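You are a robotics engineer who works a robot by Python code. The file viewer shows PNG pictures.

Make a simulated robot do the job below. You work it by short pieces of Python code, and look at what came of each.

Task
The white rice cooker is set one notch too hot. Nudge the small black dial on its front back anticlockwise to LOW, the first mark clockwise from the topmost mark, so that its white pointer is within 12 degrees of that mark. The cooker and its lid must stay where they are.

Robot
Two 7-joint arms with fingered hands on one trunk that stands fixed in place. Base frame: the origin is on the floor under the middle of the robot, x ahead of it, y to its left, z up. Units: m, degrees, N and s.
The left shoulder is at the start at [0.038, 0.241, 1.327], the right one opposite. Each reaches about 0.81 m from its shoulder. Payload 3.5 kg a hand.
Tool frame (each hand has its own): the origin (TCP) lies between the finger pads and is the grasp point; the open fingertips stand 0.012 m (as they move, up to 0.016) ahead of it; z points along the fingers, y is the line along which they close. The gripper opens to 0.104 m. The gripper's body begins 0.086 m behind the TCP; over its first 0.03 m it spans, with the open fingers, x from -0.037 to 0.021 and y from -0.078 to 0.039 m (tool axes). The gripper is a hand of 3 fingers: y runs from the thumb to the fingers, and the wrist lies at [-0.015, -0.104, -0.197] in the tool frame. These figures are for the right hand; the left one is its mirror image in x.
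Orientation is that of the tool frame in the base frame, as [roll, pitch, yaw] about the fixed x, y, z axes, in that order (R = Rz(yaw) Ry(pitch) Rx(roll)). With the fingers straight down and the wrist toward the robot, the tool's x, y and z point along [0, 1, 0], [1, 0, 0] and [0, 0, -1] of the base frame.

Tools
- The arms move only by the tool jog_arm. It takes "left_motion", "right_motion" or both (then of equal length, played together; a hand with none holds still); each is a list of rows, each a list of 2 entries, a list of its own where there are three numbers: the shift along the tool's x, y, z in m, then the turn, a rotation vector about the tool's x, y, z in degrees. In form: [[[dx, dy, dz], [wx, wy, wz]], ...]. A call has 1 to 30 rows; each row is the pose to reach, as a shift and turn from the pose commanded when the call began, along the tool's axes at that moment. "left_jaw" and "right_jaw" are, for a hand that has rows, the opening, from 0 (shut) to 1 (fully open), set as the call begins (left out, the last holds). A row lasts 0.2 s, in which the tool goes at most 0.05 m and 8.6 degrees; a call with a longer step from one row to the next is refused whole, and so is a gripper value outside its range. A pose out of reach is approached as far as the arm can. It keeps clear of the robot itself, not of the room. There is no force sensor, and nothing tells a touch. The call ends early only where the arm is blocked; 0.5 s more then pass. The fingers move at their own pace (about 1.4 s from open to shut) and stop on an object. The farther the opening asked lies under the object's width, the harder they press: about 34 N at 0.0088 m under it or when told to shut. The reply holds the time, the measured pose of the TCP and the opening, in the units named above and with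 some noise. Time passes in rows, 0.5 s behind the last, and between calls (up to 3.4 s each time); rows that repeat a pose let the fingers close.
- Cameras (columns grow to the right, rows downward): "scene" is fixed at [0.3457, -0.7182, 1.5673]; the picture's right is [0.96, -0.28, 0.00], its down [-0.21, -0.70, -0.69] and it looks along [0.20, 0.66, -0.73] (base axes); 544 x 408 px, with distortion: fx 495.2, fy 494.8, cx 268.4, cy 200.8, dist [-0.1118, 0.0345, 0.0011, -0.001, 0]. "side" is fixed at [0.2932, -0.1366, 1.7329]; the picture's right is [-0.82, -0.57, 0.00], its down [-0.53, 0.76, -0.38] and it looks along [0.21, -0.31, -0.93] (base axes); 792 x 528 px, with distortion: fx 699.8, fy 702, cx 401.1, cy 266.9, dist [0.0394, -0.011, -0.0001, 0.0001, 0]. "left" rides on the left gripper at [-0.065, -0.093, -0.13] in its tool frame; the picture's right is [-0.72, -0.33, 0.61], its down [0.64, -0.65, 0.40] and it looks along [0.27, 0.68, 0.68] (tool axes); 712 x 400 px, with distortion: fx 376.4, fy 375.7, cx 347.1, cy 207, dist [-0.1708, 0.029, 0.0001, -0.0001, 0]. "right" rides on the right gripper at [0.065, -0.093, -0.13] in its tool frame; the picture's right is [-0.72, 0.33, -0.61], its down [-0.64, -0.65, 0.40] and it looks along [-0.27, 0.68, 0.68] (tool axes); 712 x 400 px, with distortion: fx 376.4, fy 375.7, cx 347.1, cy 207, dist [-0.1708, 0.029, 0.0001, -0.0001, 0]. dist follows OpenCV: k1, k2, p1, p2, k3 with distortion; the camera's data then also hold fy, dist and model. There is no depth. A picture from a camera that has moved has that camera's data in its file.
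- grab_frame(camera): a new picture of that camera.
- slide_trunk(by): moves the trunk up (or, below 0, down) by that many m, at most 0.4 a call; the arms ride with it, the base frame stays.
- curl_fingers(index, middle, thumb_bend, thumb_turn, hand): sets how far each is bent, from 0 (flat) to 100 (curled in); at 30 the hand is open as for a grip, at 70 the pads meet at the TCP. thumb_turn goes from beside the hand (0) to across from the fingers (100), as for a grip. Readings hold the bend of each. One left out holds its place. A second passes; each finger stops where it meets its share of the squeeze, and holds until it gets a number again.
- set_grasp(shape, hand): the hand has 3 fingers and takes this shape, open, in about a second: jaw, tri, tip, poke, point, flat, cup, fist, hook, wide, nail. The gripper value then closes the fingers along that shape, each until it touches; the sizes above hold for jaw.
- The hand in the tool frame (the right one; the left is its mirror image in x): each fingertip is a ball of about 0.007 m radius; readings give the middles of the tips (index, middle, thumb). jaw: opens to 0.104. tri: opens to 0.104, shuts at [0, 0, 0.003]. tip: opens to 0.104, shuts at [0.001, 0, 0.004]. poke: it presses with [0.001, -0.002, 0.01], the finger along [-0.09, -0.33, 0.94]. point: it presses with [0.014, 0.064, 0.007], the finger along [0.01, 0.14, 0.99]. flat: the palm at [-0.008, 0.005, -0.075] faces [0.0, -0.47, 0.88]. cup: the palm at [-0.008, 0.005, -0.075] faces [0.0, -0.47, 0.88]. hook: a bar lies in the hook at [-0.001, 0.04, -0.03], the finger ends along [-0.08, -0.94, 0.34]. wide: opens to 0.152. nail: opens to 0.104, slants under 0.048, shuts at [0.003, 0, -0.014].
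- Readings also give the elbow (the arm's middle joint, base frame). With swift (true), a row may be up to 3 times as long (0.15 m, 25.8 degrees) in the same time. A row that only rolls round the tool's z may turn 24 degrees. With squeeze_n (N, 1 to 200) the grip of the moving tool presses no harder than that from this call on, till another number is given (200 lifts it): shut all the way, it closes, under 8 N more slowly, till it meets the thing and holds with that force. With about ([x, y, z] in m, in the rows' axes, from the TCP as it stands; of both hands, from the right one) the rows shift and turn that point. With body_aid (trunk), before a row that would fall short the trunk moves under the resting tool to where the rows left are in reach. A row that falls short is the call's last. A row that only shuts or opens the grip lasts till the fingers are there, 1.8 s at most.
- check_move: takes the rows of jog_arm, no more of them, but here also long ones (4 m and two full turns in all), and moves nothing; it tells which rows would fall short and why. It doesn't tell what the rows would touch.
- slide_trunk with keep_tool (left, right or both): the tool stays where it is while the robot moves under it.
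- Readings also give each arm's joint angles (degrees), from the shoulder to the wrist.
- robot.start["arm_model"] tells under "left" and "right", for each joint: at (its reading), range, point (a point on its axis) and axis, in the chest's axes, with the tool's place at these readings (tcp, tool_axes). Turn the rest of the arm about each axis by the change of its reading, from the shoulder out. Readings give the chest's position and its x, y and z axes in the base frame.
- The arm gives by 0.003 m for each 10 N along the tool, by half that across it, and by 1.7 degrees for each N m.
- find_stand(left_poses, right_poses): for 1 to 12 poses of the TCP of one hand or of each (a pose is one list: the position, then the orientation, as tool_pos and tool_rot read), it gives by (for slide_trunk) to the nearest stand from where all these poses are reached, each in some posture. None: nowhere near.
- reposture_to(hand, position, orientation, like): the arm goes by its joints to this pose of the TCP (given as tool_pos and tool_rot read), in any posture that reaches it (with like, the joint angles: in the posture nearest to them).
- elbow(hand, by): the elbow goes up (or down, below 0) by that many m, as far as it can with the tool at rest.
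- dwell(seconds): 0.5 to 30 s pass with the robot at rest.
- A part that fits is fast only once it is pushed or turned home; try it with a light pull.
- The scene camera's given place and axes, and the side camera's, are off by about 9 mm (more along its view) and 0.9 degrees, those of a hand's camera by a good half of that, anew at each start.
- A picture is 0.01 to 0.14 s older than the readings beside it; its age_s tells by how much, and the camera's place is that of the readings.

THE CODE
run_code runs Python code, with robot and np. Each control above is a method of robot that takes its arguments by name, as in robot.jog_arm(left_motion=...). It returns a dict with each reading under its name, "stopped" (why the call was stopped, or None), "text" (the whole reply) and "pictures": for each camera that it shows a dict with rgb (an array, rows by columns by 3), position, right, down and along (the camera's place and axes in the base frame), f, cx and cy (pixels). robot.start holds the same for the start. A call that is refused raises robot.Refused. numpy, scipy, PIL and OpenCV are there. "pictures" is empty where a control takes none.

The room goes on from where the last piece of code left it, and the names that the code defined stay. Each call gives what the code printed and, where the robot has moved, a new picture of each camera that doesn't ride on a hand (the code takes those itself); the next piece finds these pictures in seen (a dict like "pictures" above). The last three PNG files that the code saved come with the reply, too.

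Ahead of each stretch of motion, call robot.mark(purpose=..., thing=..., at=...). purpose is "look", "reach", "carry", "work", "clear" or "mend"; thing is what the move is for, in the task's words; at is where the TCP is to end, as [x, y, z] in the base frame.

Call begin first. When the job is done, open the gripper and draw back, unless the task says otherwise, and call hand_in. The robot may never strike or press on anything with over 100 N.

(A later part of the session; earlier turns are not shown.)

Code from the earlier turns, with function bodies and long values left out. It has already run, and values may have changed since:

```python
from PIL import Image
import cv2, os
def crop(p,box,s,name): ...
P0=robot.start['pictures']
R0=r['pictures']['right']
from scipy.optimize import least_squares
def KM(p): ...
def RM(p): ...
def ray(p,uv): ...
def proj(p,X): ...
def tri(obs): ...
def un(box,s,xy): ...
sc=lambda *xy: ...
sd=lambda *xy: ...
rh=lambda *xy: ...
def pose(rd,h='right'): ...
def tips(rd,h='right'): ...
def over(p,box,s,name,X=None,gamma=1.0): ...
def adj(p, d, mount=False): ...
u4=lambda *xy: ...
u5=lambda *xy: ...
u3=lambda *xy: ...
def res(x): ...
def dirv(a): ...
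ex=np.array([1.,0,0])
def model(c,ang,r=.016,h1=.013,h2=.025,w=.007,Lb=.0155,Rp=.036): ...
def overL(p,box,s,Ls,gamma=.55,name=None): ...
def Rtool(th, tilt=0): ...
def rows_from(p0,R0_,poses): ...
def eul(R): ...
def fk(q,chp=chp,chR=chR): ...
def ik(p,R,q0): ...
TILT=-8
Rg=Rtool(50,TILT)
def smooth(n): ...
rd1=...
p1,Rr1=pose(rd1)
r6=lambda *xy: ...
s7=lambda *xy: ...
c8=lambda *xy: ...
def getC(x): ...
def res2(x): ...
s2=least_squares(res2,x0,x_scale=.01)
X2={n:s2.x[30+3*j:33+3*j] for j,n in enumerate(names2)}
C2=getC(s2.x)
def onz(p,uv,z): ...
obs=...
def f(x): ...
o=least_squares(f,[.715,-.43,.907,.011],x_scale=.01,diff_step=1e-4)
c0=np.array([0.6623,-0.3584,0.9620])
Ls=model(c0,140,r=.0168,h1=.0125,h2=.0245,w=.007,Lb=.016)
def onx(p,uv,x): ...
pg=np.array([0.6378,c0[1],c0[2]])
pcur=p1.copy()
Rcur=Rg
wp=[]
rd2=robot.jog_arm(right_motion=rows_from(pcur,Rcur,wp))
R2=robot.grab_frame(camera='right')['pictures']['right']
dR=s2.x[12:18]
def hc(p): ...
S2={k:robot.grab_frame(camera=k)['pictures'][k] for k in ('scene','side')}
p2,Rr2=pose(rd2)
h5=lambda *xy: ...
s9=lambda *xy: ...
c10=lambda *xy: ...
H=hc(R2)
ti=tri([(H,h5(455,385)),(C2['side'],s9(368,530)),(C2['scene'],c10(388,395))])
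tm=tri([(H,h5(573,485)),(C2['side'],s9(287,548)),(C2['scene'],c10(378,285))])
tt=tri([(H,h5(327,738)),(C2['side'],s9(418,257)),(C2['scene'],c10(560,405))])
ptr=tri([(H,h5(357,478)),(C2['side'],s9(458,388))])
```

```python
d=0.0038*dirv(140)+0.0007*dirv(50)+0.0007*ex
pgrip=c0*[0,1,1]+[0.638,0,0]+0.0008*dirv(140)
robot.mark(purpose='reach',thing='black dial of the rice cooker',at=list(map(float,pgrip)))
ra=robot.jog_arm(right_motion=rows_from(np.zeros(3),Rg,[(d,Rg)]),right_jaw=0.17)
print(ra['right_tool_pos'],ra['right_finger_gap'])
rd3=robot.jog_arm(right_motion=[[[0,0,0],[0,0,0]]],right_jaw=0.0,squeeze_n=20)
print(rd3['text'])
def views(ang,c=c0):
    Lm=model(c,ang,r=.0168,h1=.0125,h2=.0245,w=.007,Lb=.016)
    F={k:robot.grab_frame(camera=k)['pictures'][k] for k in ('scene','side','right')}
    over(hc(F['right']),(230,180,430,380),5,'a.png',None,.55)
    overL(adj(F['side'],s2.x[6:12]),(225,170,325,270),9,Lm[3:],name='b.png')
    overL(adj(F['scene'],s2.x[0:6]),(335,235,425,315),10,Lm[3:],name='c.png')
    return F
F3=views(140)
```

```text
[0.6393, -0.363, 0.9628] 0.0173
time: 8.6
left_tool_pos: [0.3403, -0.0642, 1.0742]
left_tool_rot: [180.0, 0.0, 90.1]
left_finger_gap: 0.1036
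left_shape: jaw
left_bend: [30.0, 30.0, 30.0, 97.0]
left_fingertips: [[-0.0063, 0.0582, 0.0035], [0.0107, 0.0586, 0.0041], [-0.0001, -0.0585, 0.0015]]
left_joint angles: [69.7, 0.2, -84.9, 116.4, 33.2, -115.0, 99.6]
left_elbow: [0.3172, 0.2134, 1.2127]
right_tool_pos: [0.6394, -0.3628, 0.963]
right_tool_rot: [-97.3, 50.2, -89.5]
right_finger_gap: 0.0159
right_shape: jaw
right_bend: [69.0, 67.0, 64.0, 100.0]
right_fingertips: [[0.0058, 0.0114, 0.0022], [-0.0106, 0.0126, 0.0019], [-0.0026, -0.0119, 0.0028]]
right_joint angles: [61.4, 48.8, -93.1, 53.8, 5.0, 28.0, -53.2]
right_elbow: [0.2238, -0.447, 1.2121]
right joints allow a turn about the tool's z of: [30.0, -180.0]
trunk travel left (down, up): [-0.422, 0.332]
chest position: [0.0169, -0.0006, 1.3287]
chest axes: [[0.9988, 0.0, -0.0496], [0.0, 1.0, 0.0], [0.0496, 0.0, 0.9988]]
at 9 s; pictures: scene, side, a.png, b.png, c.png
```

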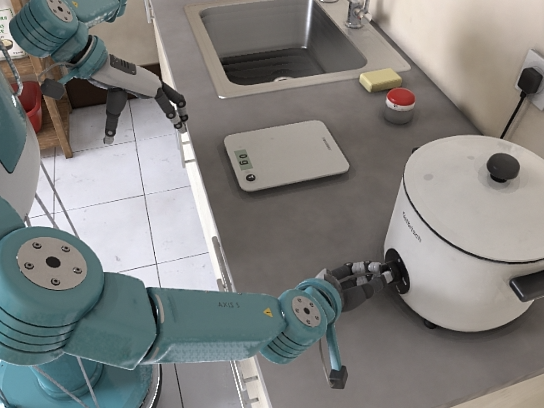

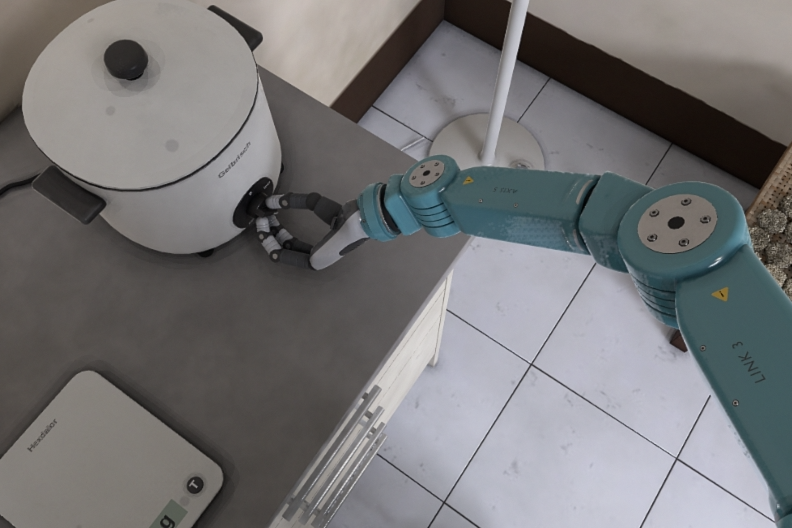

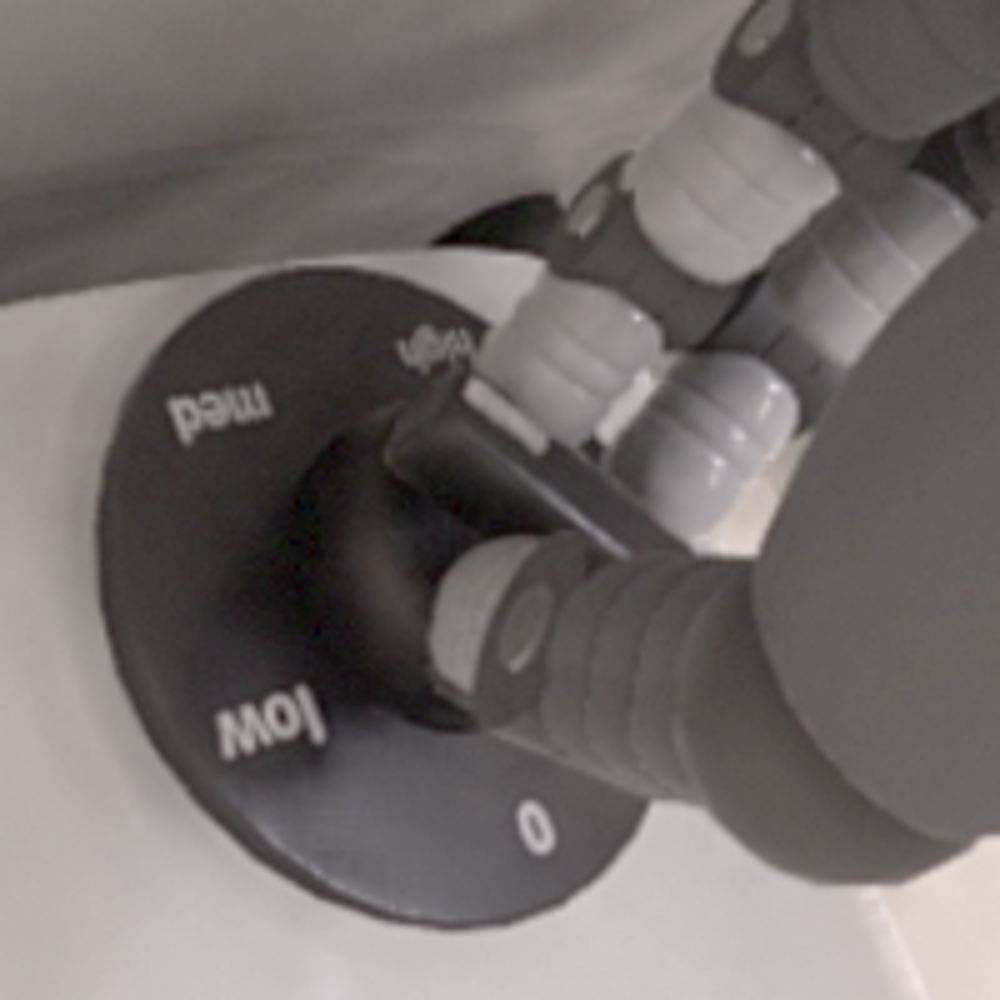

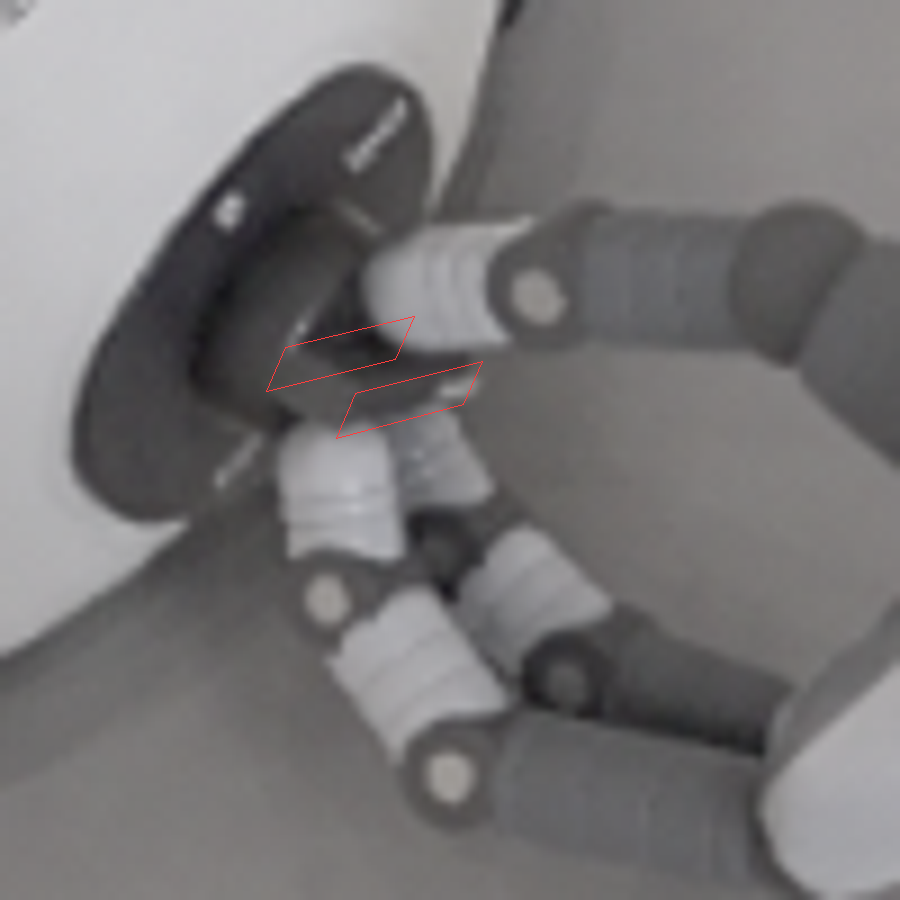

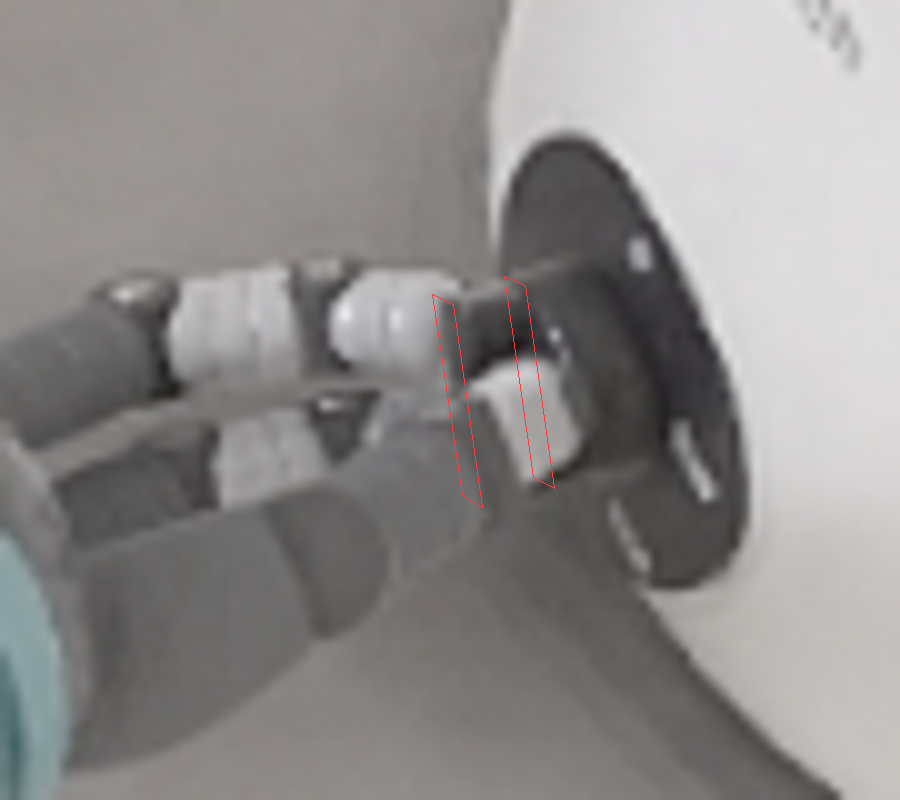

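```python
ck=robot.check_move(right_motion=[[[0,0,0],[0,0,0]]]);print(ck['text']);print({k:v for k,v in ck.items() if k not in('pictures','text')})
F4=views(140)
p3,Rr3=pose(rd3)
for tr in tips(rd3): print(tr,(tr-c0)@dirv(140),(tr-c0)@dirv(50))
```

```text
every row is in reach
right fingertips at the last pose, as now bent (base frame): [[0.64, -0.356, 0.948], [0.64, -0.343, 0.96], [0.644, -0.368, 0.969]]
{'stopped': None, 'every row is in reach': '', 'right fingertips at the last pose, as now bent (base frame)': [[0.64, -0.356, 0.948], [0.64, -0.343, 0.96], [0.644, -0.368, 0.969]]}
[ 0.6401 -0.3576  0.9511] 0.007817750894054934 -0.007598683699502835
[ 0.6395 -0.3462  0.963 ] -0.008583367910291812 -0.008690243401726888
[ 0.6438 -0.3699  0.9723] -0.0005220379202158793 0.015441269983653798
at 9 s; pictures: scene, side, a.png, b.png, c.png
```

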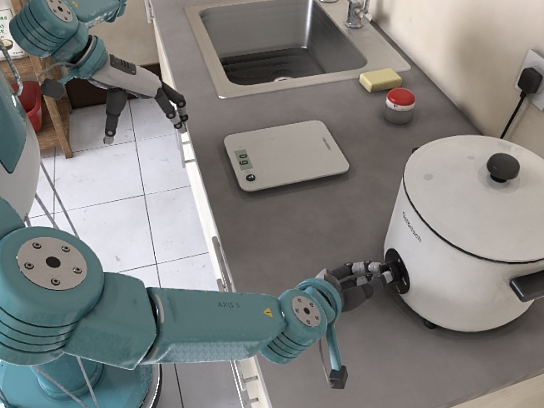

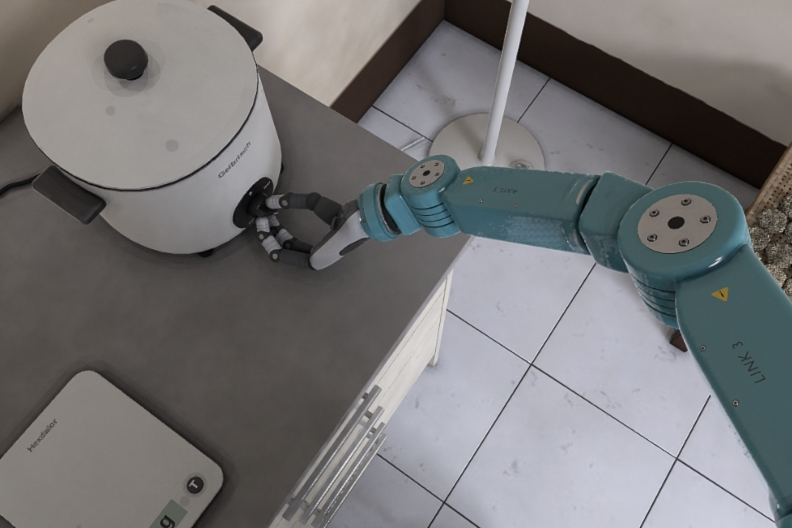

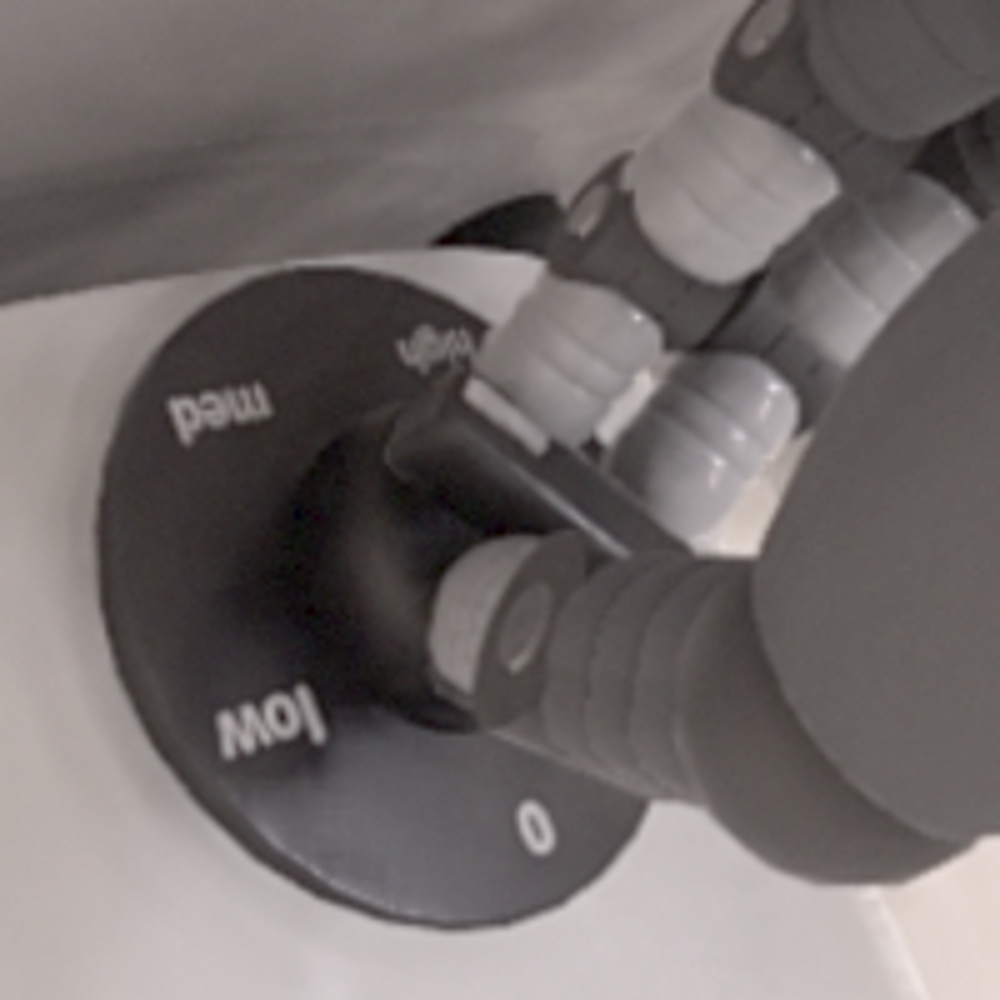

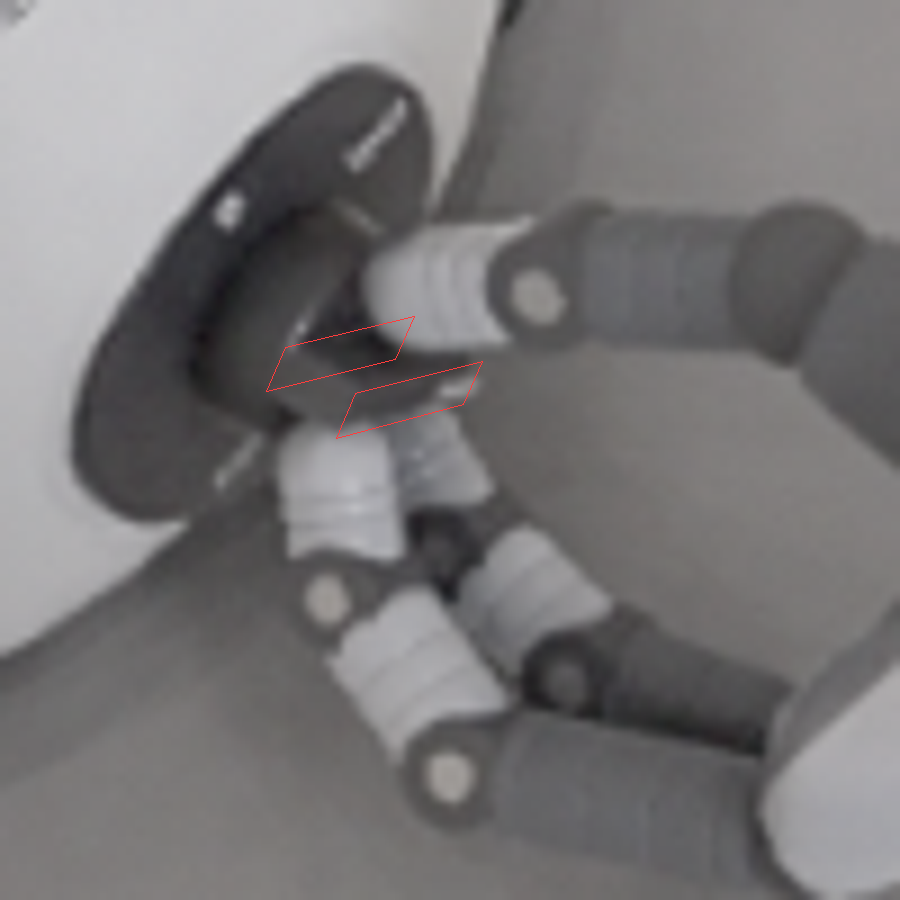

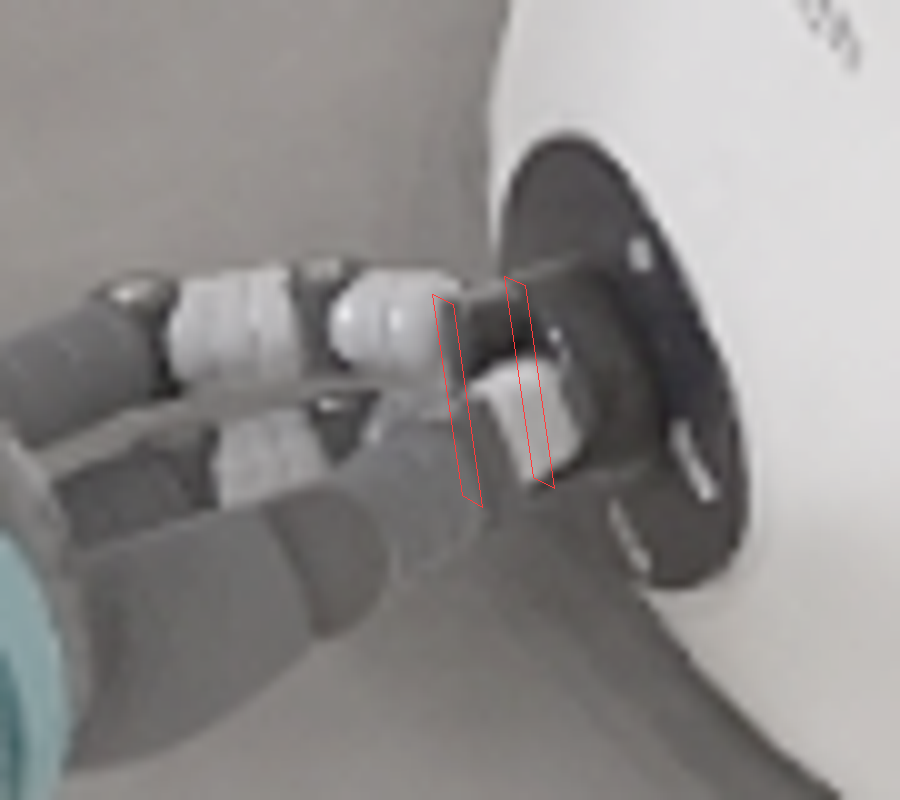

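```python
H=hc(F4['right']);k5=lambda *xy:un((230,180),5,xy)
mk={'O':k5(536,828),'LOW':k5(271,722),'HIGH':k5(220,411),'ptr':k5(506,415)}
def f(x): return np.concatenate([proj(H,X2[n]+x)[0]-uv for n,uv in mk.items()])
o=least_squares(f,np.zeros(3),x_scale=.01);print(o.x,o.fun)
tcp_cam=np.array(F4['right']['position'])-Rr3@np.array([.065,-.093,-.13])
# use the camera's own axes for the tool's orientation
Mt=np.array([[-0.72,0.33,-0.61],[-0.64,-0.65,0.40],[-0.27,0.68,0.68]])
Mt=RM(R0)@pose(robot.start)[1]
Rt=RM(F4['right']).T@Mt
tcp_cam=np.array(F4['right']['position'])-Rt@np.array([.065,-.093,-.13])
d=tcp_cam-o.x-c0;print('TCP by hand camera',tcp_cam-o.x,d@dirv(140),d@dirv(50))
tt3=np.array(rd3['right_fingertips'])
for i,ob in ((1,[(C2['side'],s9(337,465)),(C2['scene'],c10(410,320))]),(2,[(C2['side'],s9(425,290)),(C2['scene'],c10(532,418))])):
    t,e=tri(ob);d=t-c0;d2=t-Rr3@tt3[i]-c0;print(t,e,d@dirv(140),d@dirv(50),'TCP',d2@dirv(140),d2@dirv(50))
```

```text
[-0.0006  0.0011 -0.0014] [-0.0533  0.0639 -0.348  -0.0922  0.2902 -0.0625  0.1295  0.096 ]
TCP by hand camera [ 0.6386 -0.3616  0.9639] 0.0005386616830567218 0.003667452984578466
[ 0.6372 -0.3441  0.9649] [0.0012, 0.0012] -0.011429199239158243 -0.009097562667742497 TCP -0.000783610289364628 0.0036060638933944453
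[ 0.6427 -0.3698  0.9709] [0.0002, 0.0002] 0.0005259745026487813 0.014432019209575986 TCP 0.0031102334623664654 0.0030041323853322414
at 9 s; pictures: none, as the robot has not moved
```

```python
t,e=tri([(C2['side'],s9(450,775)),(C2['scene'],c10(137,293))]);d=t-c0
print('PIP',t,e,d@dirv(140),d@dirv(50))
rad=np.hypot(d@dirv(50),0.013)+0.008;print('knuckle radius',rad,'room',c0[2]-0.9097)
off=0.0015
def tp(a): return (c0*[0,1,1]+[0.639,0,0]+off*dirv(a+90),Rtool(a,TILT))
turn=[tp(50-70*t) for t in smooth(12)]
rows=rows_from(*tp(50),turn)
ck=robot.check_move(right_motion=rows);print(ck['text'])
if 'every row is in reach' in ck['text'] and rad<0.050:
    robot.mark(purpose='work',thing='black dial of the rice cooker',at=list(map(float,turn[-1][0])))
    rd5=robot.jog_arm(right_motion=rows);print(rd5['text'])
    F5=views(70)
```

```text
PIP [ 0.6025 -0.3203  0.9533] [0.0, 0.0] -0.017888618341280832 -0.034780325045004314
knuckle radius 0.045130459332415405 room 0.05230000000000001
every row is in reach
right fingertips at the last pose, as now bent (base frame): [[0.64, -0.37, 0.953], [0.64, -0.355, 0.945], [0.644, -0.355, 0.972]]
time: 11.5
left_tool_pos: [0.3401, -0.064, 1.0743]
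left_tool_rot: [180.0, 0.0, 90.0]
left_finger_gap: 0.1036
left_shape: jaw
left_bend: [30.0, 30.0, 30.0, 97.0]
left_fingertips: [[-0.0063, 0.0582, 0.0035], [0.0107, 0.0586, 0.0041], [-0.0001, -0.0585, 0.0015]]
left_joint angles: [69.7, 0.3, -85.1, 116.3, 33.1, -114.8, 99.6]
left_elbow: [0.3172, 0.2134, 1.2127]
right_tool_pos: [0.6381, -0.3593, 0.9649]
right_tool_rot: [-97.5, -19.8, -89.7]
right_finger_gap: 0.0159
right_shape: jaw
right_bend: [69.0, 68.0, 64.0, 100.0]
right_fingertips: [[0.0058, 0.0114, 0.0022], [-0.011, 0.0123, 0.0008], [-0.0009, -0.0122, 0.0019]]
right_joint angles: [91.7, 31.2, -145.2, 76.5, 21.4, -38.2, -78.4]
right_elbow: [0.303, -0.3822, 1.2993]
right joints allow a turn about the tool's z of: [130.0, -110.0]
trunk travel left (down, up): [-0.422, 0.332]
chest position: [0.0173, 0.0008, 1.3304]
chest axes: [[0.9988, 0.0, -0.049], [0.0, 1.0, -0.0002], [0.049, 0.0002, 0.9988]]
at 12 s; pictures: scene, side, a.png, b.png, c.png
```

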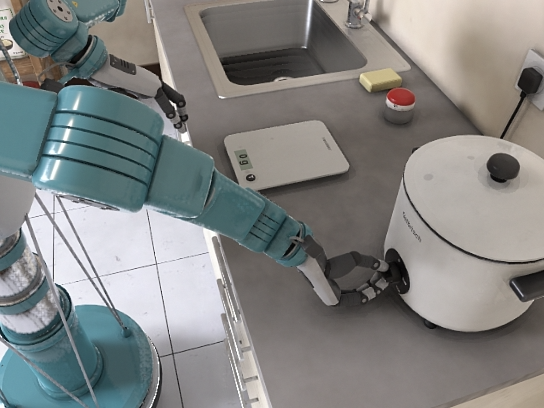

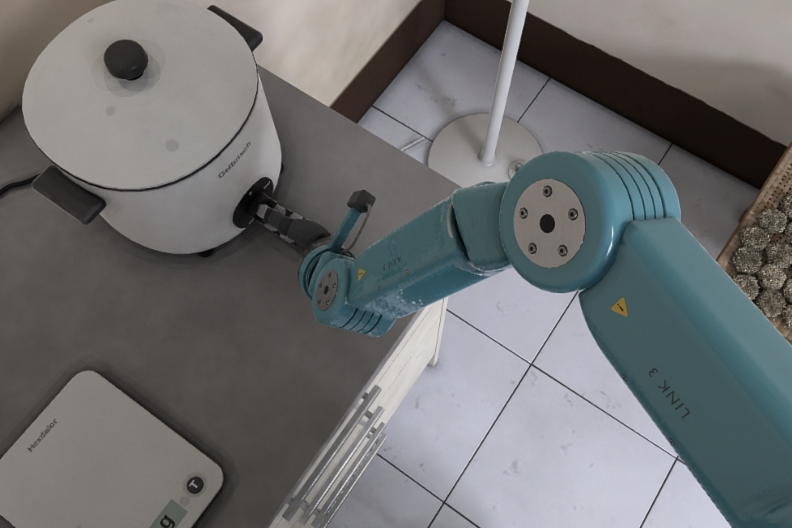

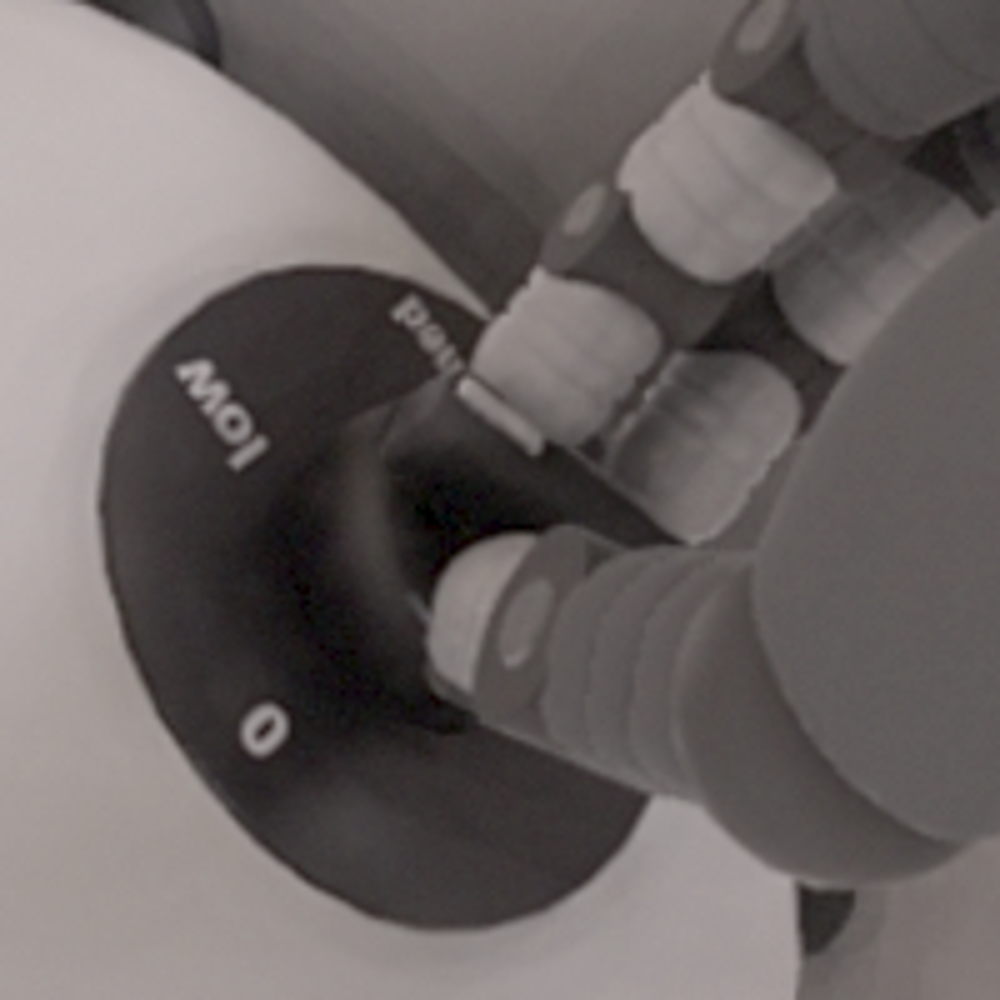

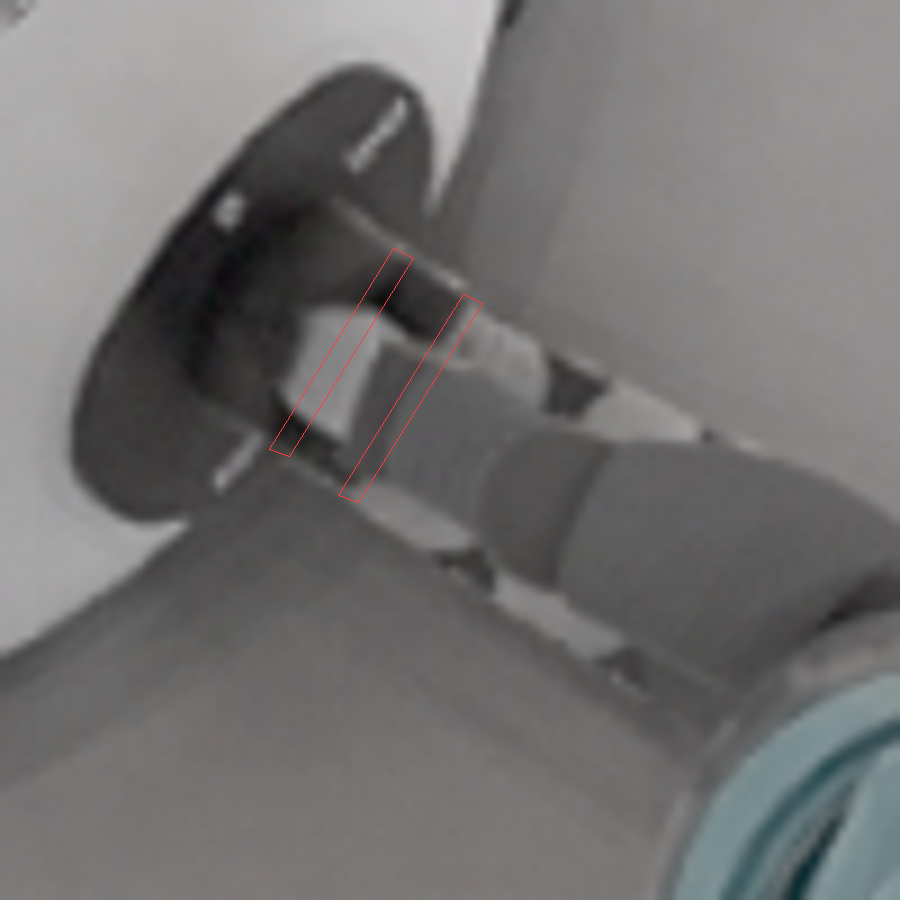

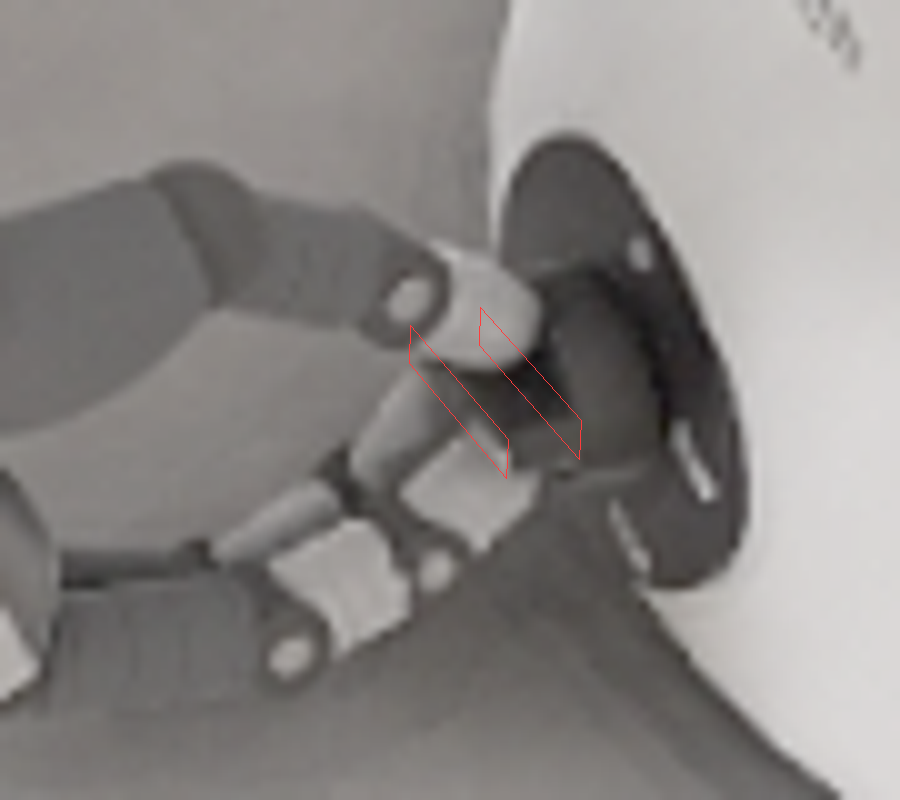

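```python
pe,Re=turn[-1]
up=np.array([0,0,1.])
offs=[0.0025*dirv(-20)-0.001*ex,0.003*dirv(-20)-0.006*ex,0.003*dirv(-20)-0.016*ex+0.001*up,0.003*dirv(-20)-0.030*ex+0.007*up,0.003*dirv(-20)-0.045*ex+0.018*up,0.003*dirv(-20)-0.058*ex+0.030*up]
rows=rows_from(pe,Re,[(pe+o_,Re) for o_ in offs])
ck=robot.check_move(right_motion=rows);print(ck['text'])
if 'every row is in reach' in ck['text']:
    robot.mark(purpose='clear',thing='black dial of the rice cooker',at=list(map(float,pe+offs[-1])))
    rd6=robot.jog_arm(right_motion=rows,right_jaw=0.22);print(rd6['text'])
    F6=views(70)
    H=hc(F6['right']);u,v=proj(H,c0)[0];bx=(int(u)-65,int(v)-65,int(u)+65,int(v)+65);print(bx)
    overL(H,bx,8,model(c0,70,r=.0168,h1=.0125,h2=.0245,w=.007,Lb=.016)[3:],name='a.png')
```

```text
every row is in reach
right fingertips at the last pose, as now bent (base frame): [[0.582, -0.37, 0.986], [0.582, -0.354, 0.979], [0.586, -0.355, 1.005]]
time: 13.2
left_tool_pos: [0.341, -0.0634, 1.0745]
left_tool_rot: [180.0, 0.0, 90.0]
left_finger_gap: 0.1036
left_shape: jaw
left_bend: [30.0, 30.0, 30.0, 97.0]
left_fingertips: [[-0.0063, 0.0582, 0.0035], [0.0107, 0.0586, 0.0041], [-0.0001, -0.0585, 0.0015]]
left_joint angles: [70.0, 0.1, -84.6, 116.5, 33.5, -115.4, 99.6]
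left_elbow: [0.3161, 0.2108, 1.2094]
right_tool_pos: [0.5827, -0.3607, 0.9948]
right_tool_rot: [-98.1, -20.1, -89.9]
right_finger_gap: 0.023
right_shape: jaw
right_bend: [61.0, 61.0, 61.0, 100.0]
right_fingertips: [[0.0057, 0.0194, 0.0044], [-0.011, 0.0191, 0.0041], [0.0005, -0.0204, 0.0031]]
right_joint angles: [90.2, 48.7, -129.2, 97.6, 17.5, -52.4, -93.0]
right_elbow: [0.2502, -0.4512, 1.2959]
right joints allow a turn about the tool's z of: [350.0, -140.0]
trunk travel left (down, up): [-0.422, 0.332]
chest position: [0.019, 0.0001, 1.3262]
chest axes: [[0.9987, 0.0, -0.0517], [0.0, 1.0, -0.0001], [0.0517, 0.0001, 0.9987]]
(226, 236, 356, 366)
at 13 s; pictures: scene, side, b.png, c.png, a.png
```

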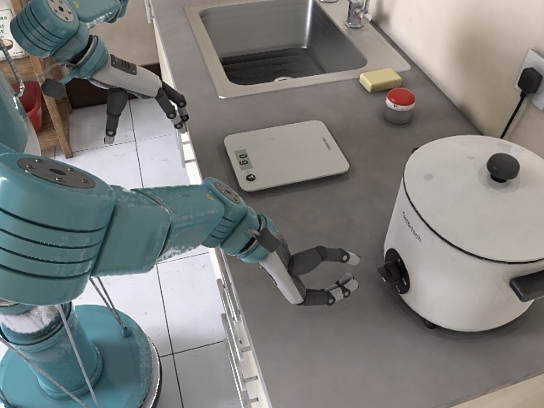

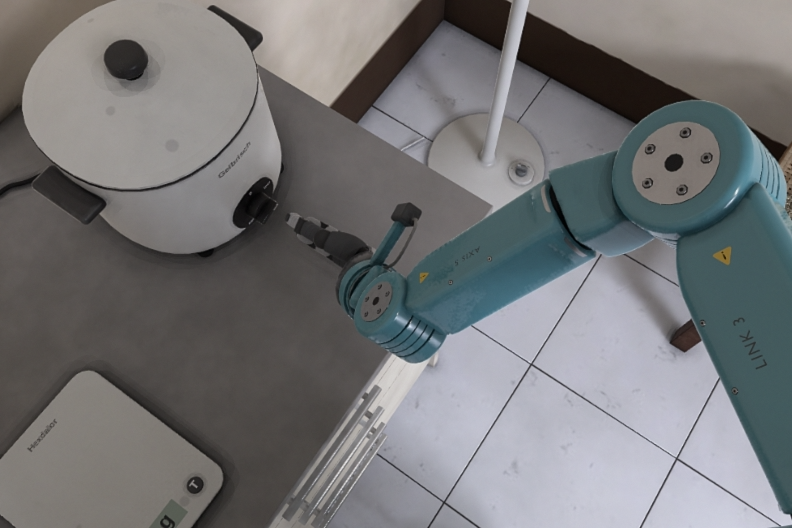

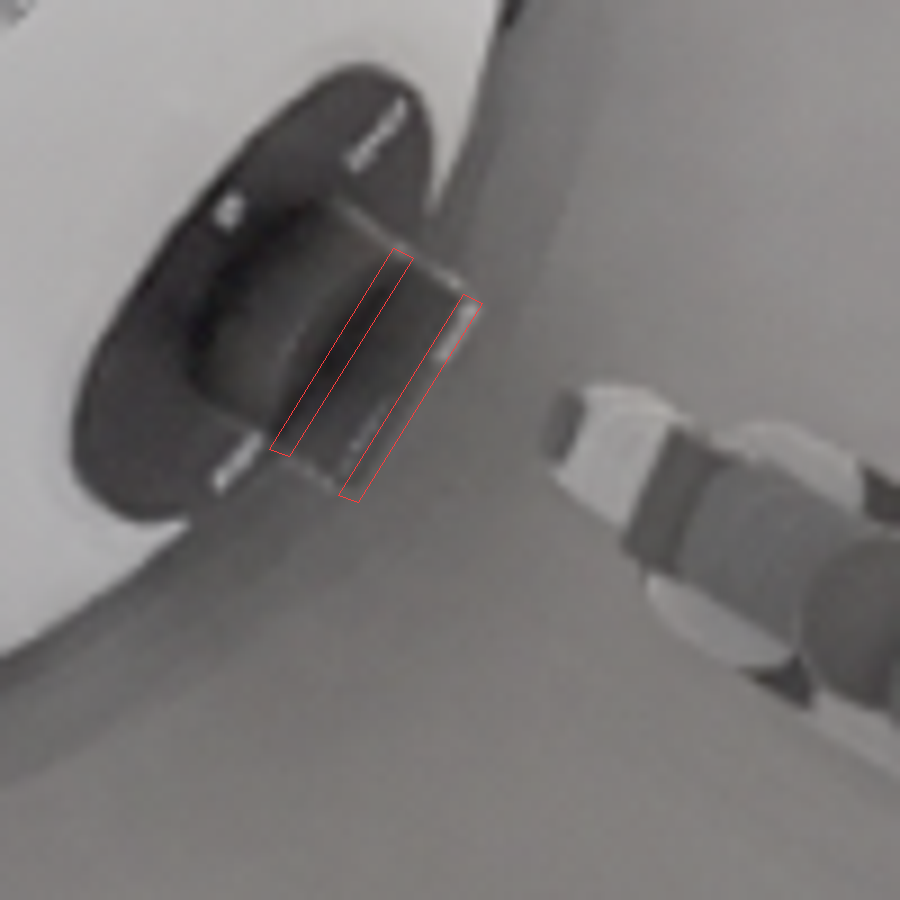

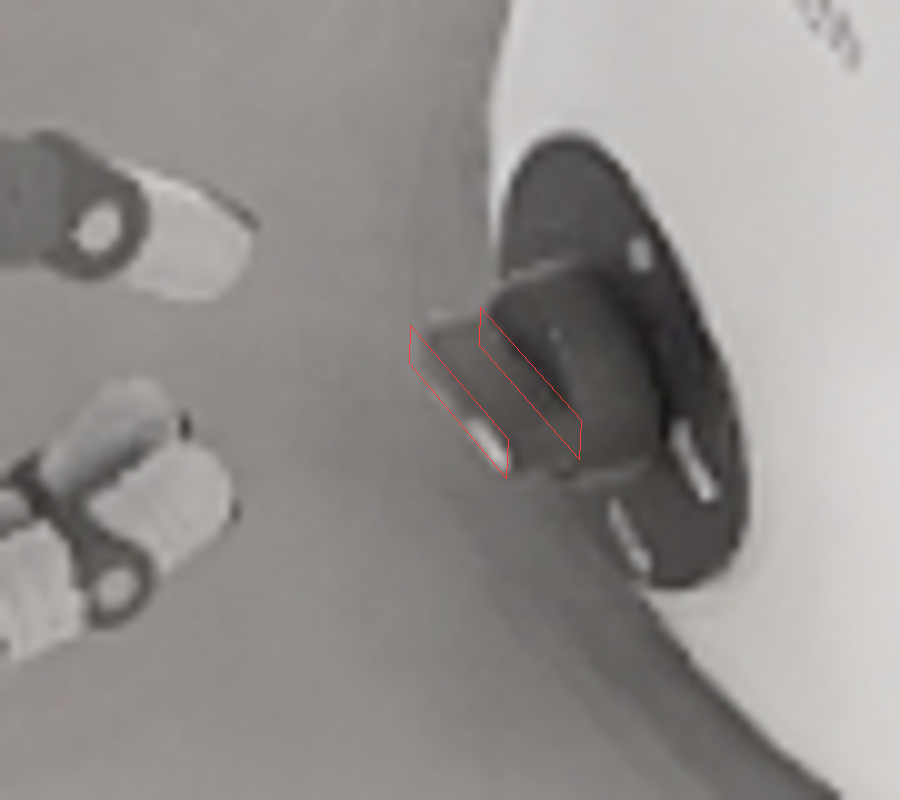

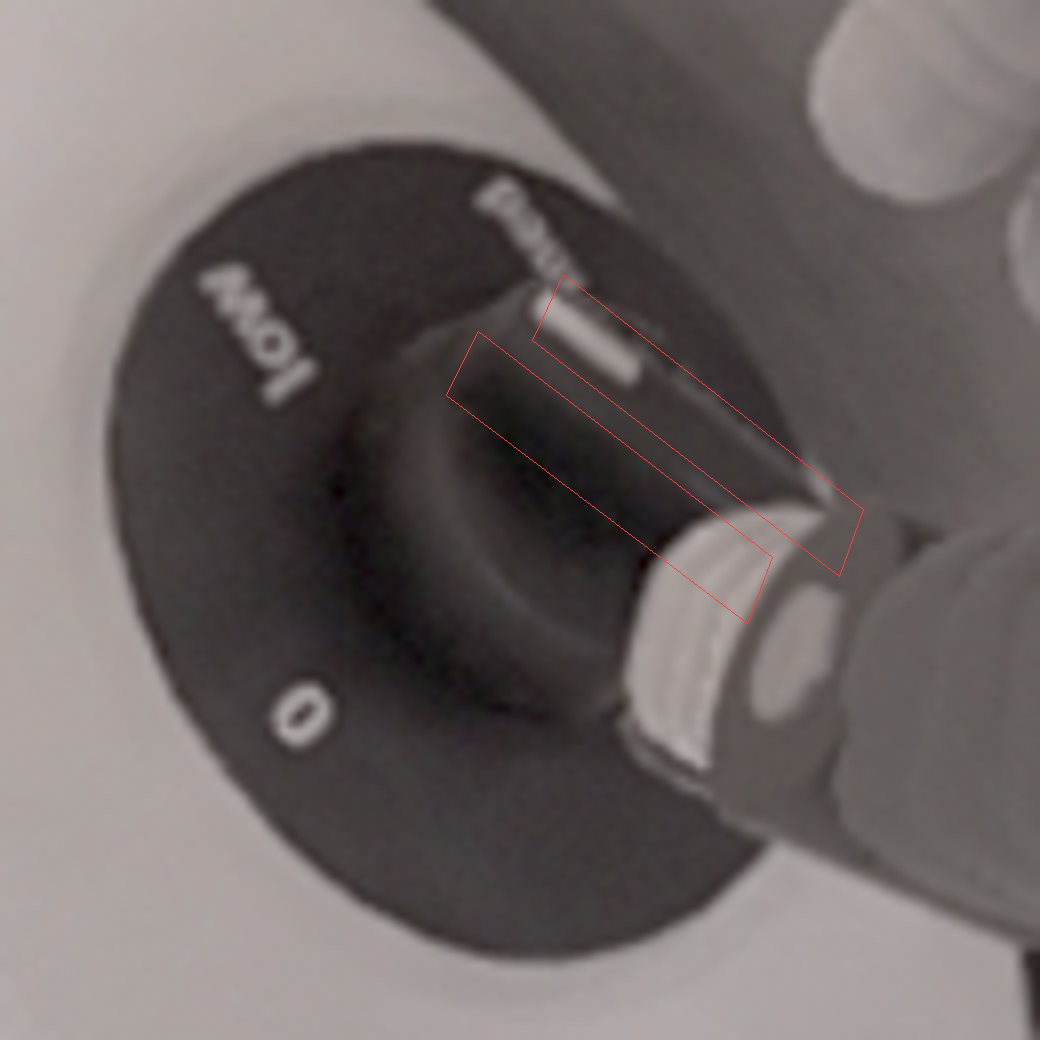

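```python
pc=pe+offs[-1];dd=np.array([-0.06,0,0.055])
rows=rows_from(pc,Re,[(pc+dd*t,Re) for t in smooth(6)])
ck=robot.check_move(right_motion=rows);print(ck['text'])
if 'every row is in reach' in ck['text']:
    robot.mark(purpose='clear',thing='black dial of the rice cooker',at=list(map(float,pc+dd)))
    rd7=robot.jog_arm(right_motion=rows,right_jaw=1.0);print(rd7['right_tool_pos'],rd7['right_finger_gap'],rd7['stopped'])
h8=lambda *xy:un(bx[:2],8,xy)
t,e=tri([(H,h8(587,338)),(C2['side'],s9(457,333)),(C2['scene'],c10(487,445))]);d=t-c0
print('pointer angle',np.degrees(np.arctan2(-d[1],d[2])),t,e)
d=onx(H,h8(543,303),.6373)-onx(H,h8(632,373),.6373);print('pointer line',np.degrees(np.arctan2(-d[1],d[2])))
F7=views(70)
for k,b in (('scene',(405,130,544,335)),('side',(20,0,240,250))):
    g_=lambda p:cv2.cvtColor(p['rgb'],cv2.COLOR_RGB2GRAY)[b[1]:b[3],b[0]:b[2]].astype(np.float32)
    print(k,'cooker shift px',cv2.phaseCorrelate(g_(P0[k]),g_(F7[k])))
Image.fromarray(F7['right']['rgb']).resize((1424,800),Image.BICUBIC).save('a.png')
```

```text
every row is in reach
right fingertips at the last pose, as now bent (base frame): [[0.523, -0.373, 1.033], [0.523, -0.357, 1.027], [0.528, -0.354, 1.068]]
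[0.5223, -0.3611, 1.0491] 0.0952 None
pointer angle 69.67548087232869 [ 0.6371 -0.3692  0.966 ] [0.0007, 0.0006, 0.0004]
pointer line 70.18421383849103
scene cooker shift px ((0.025683256814431843, -0.01556395827230972), 0.981658422652586)
side cooker shift px ((0.47815006496560386, -0.03157380264936194), 0.9862510552300348)
at 15 s; pictures: scene, side, b.png, c.png, a.png
```

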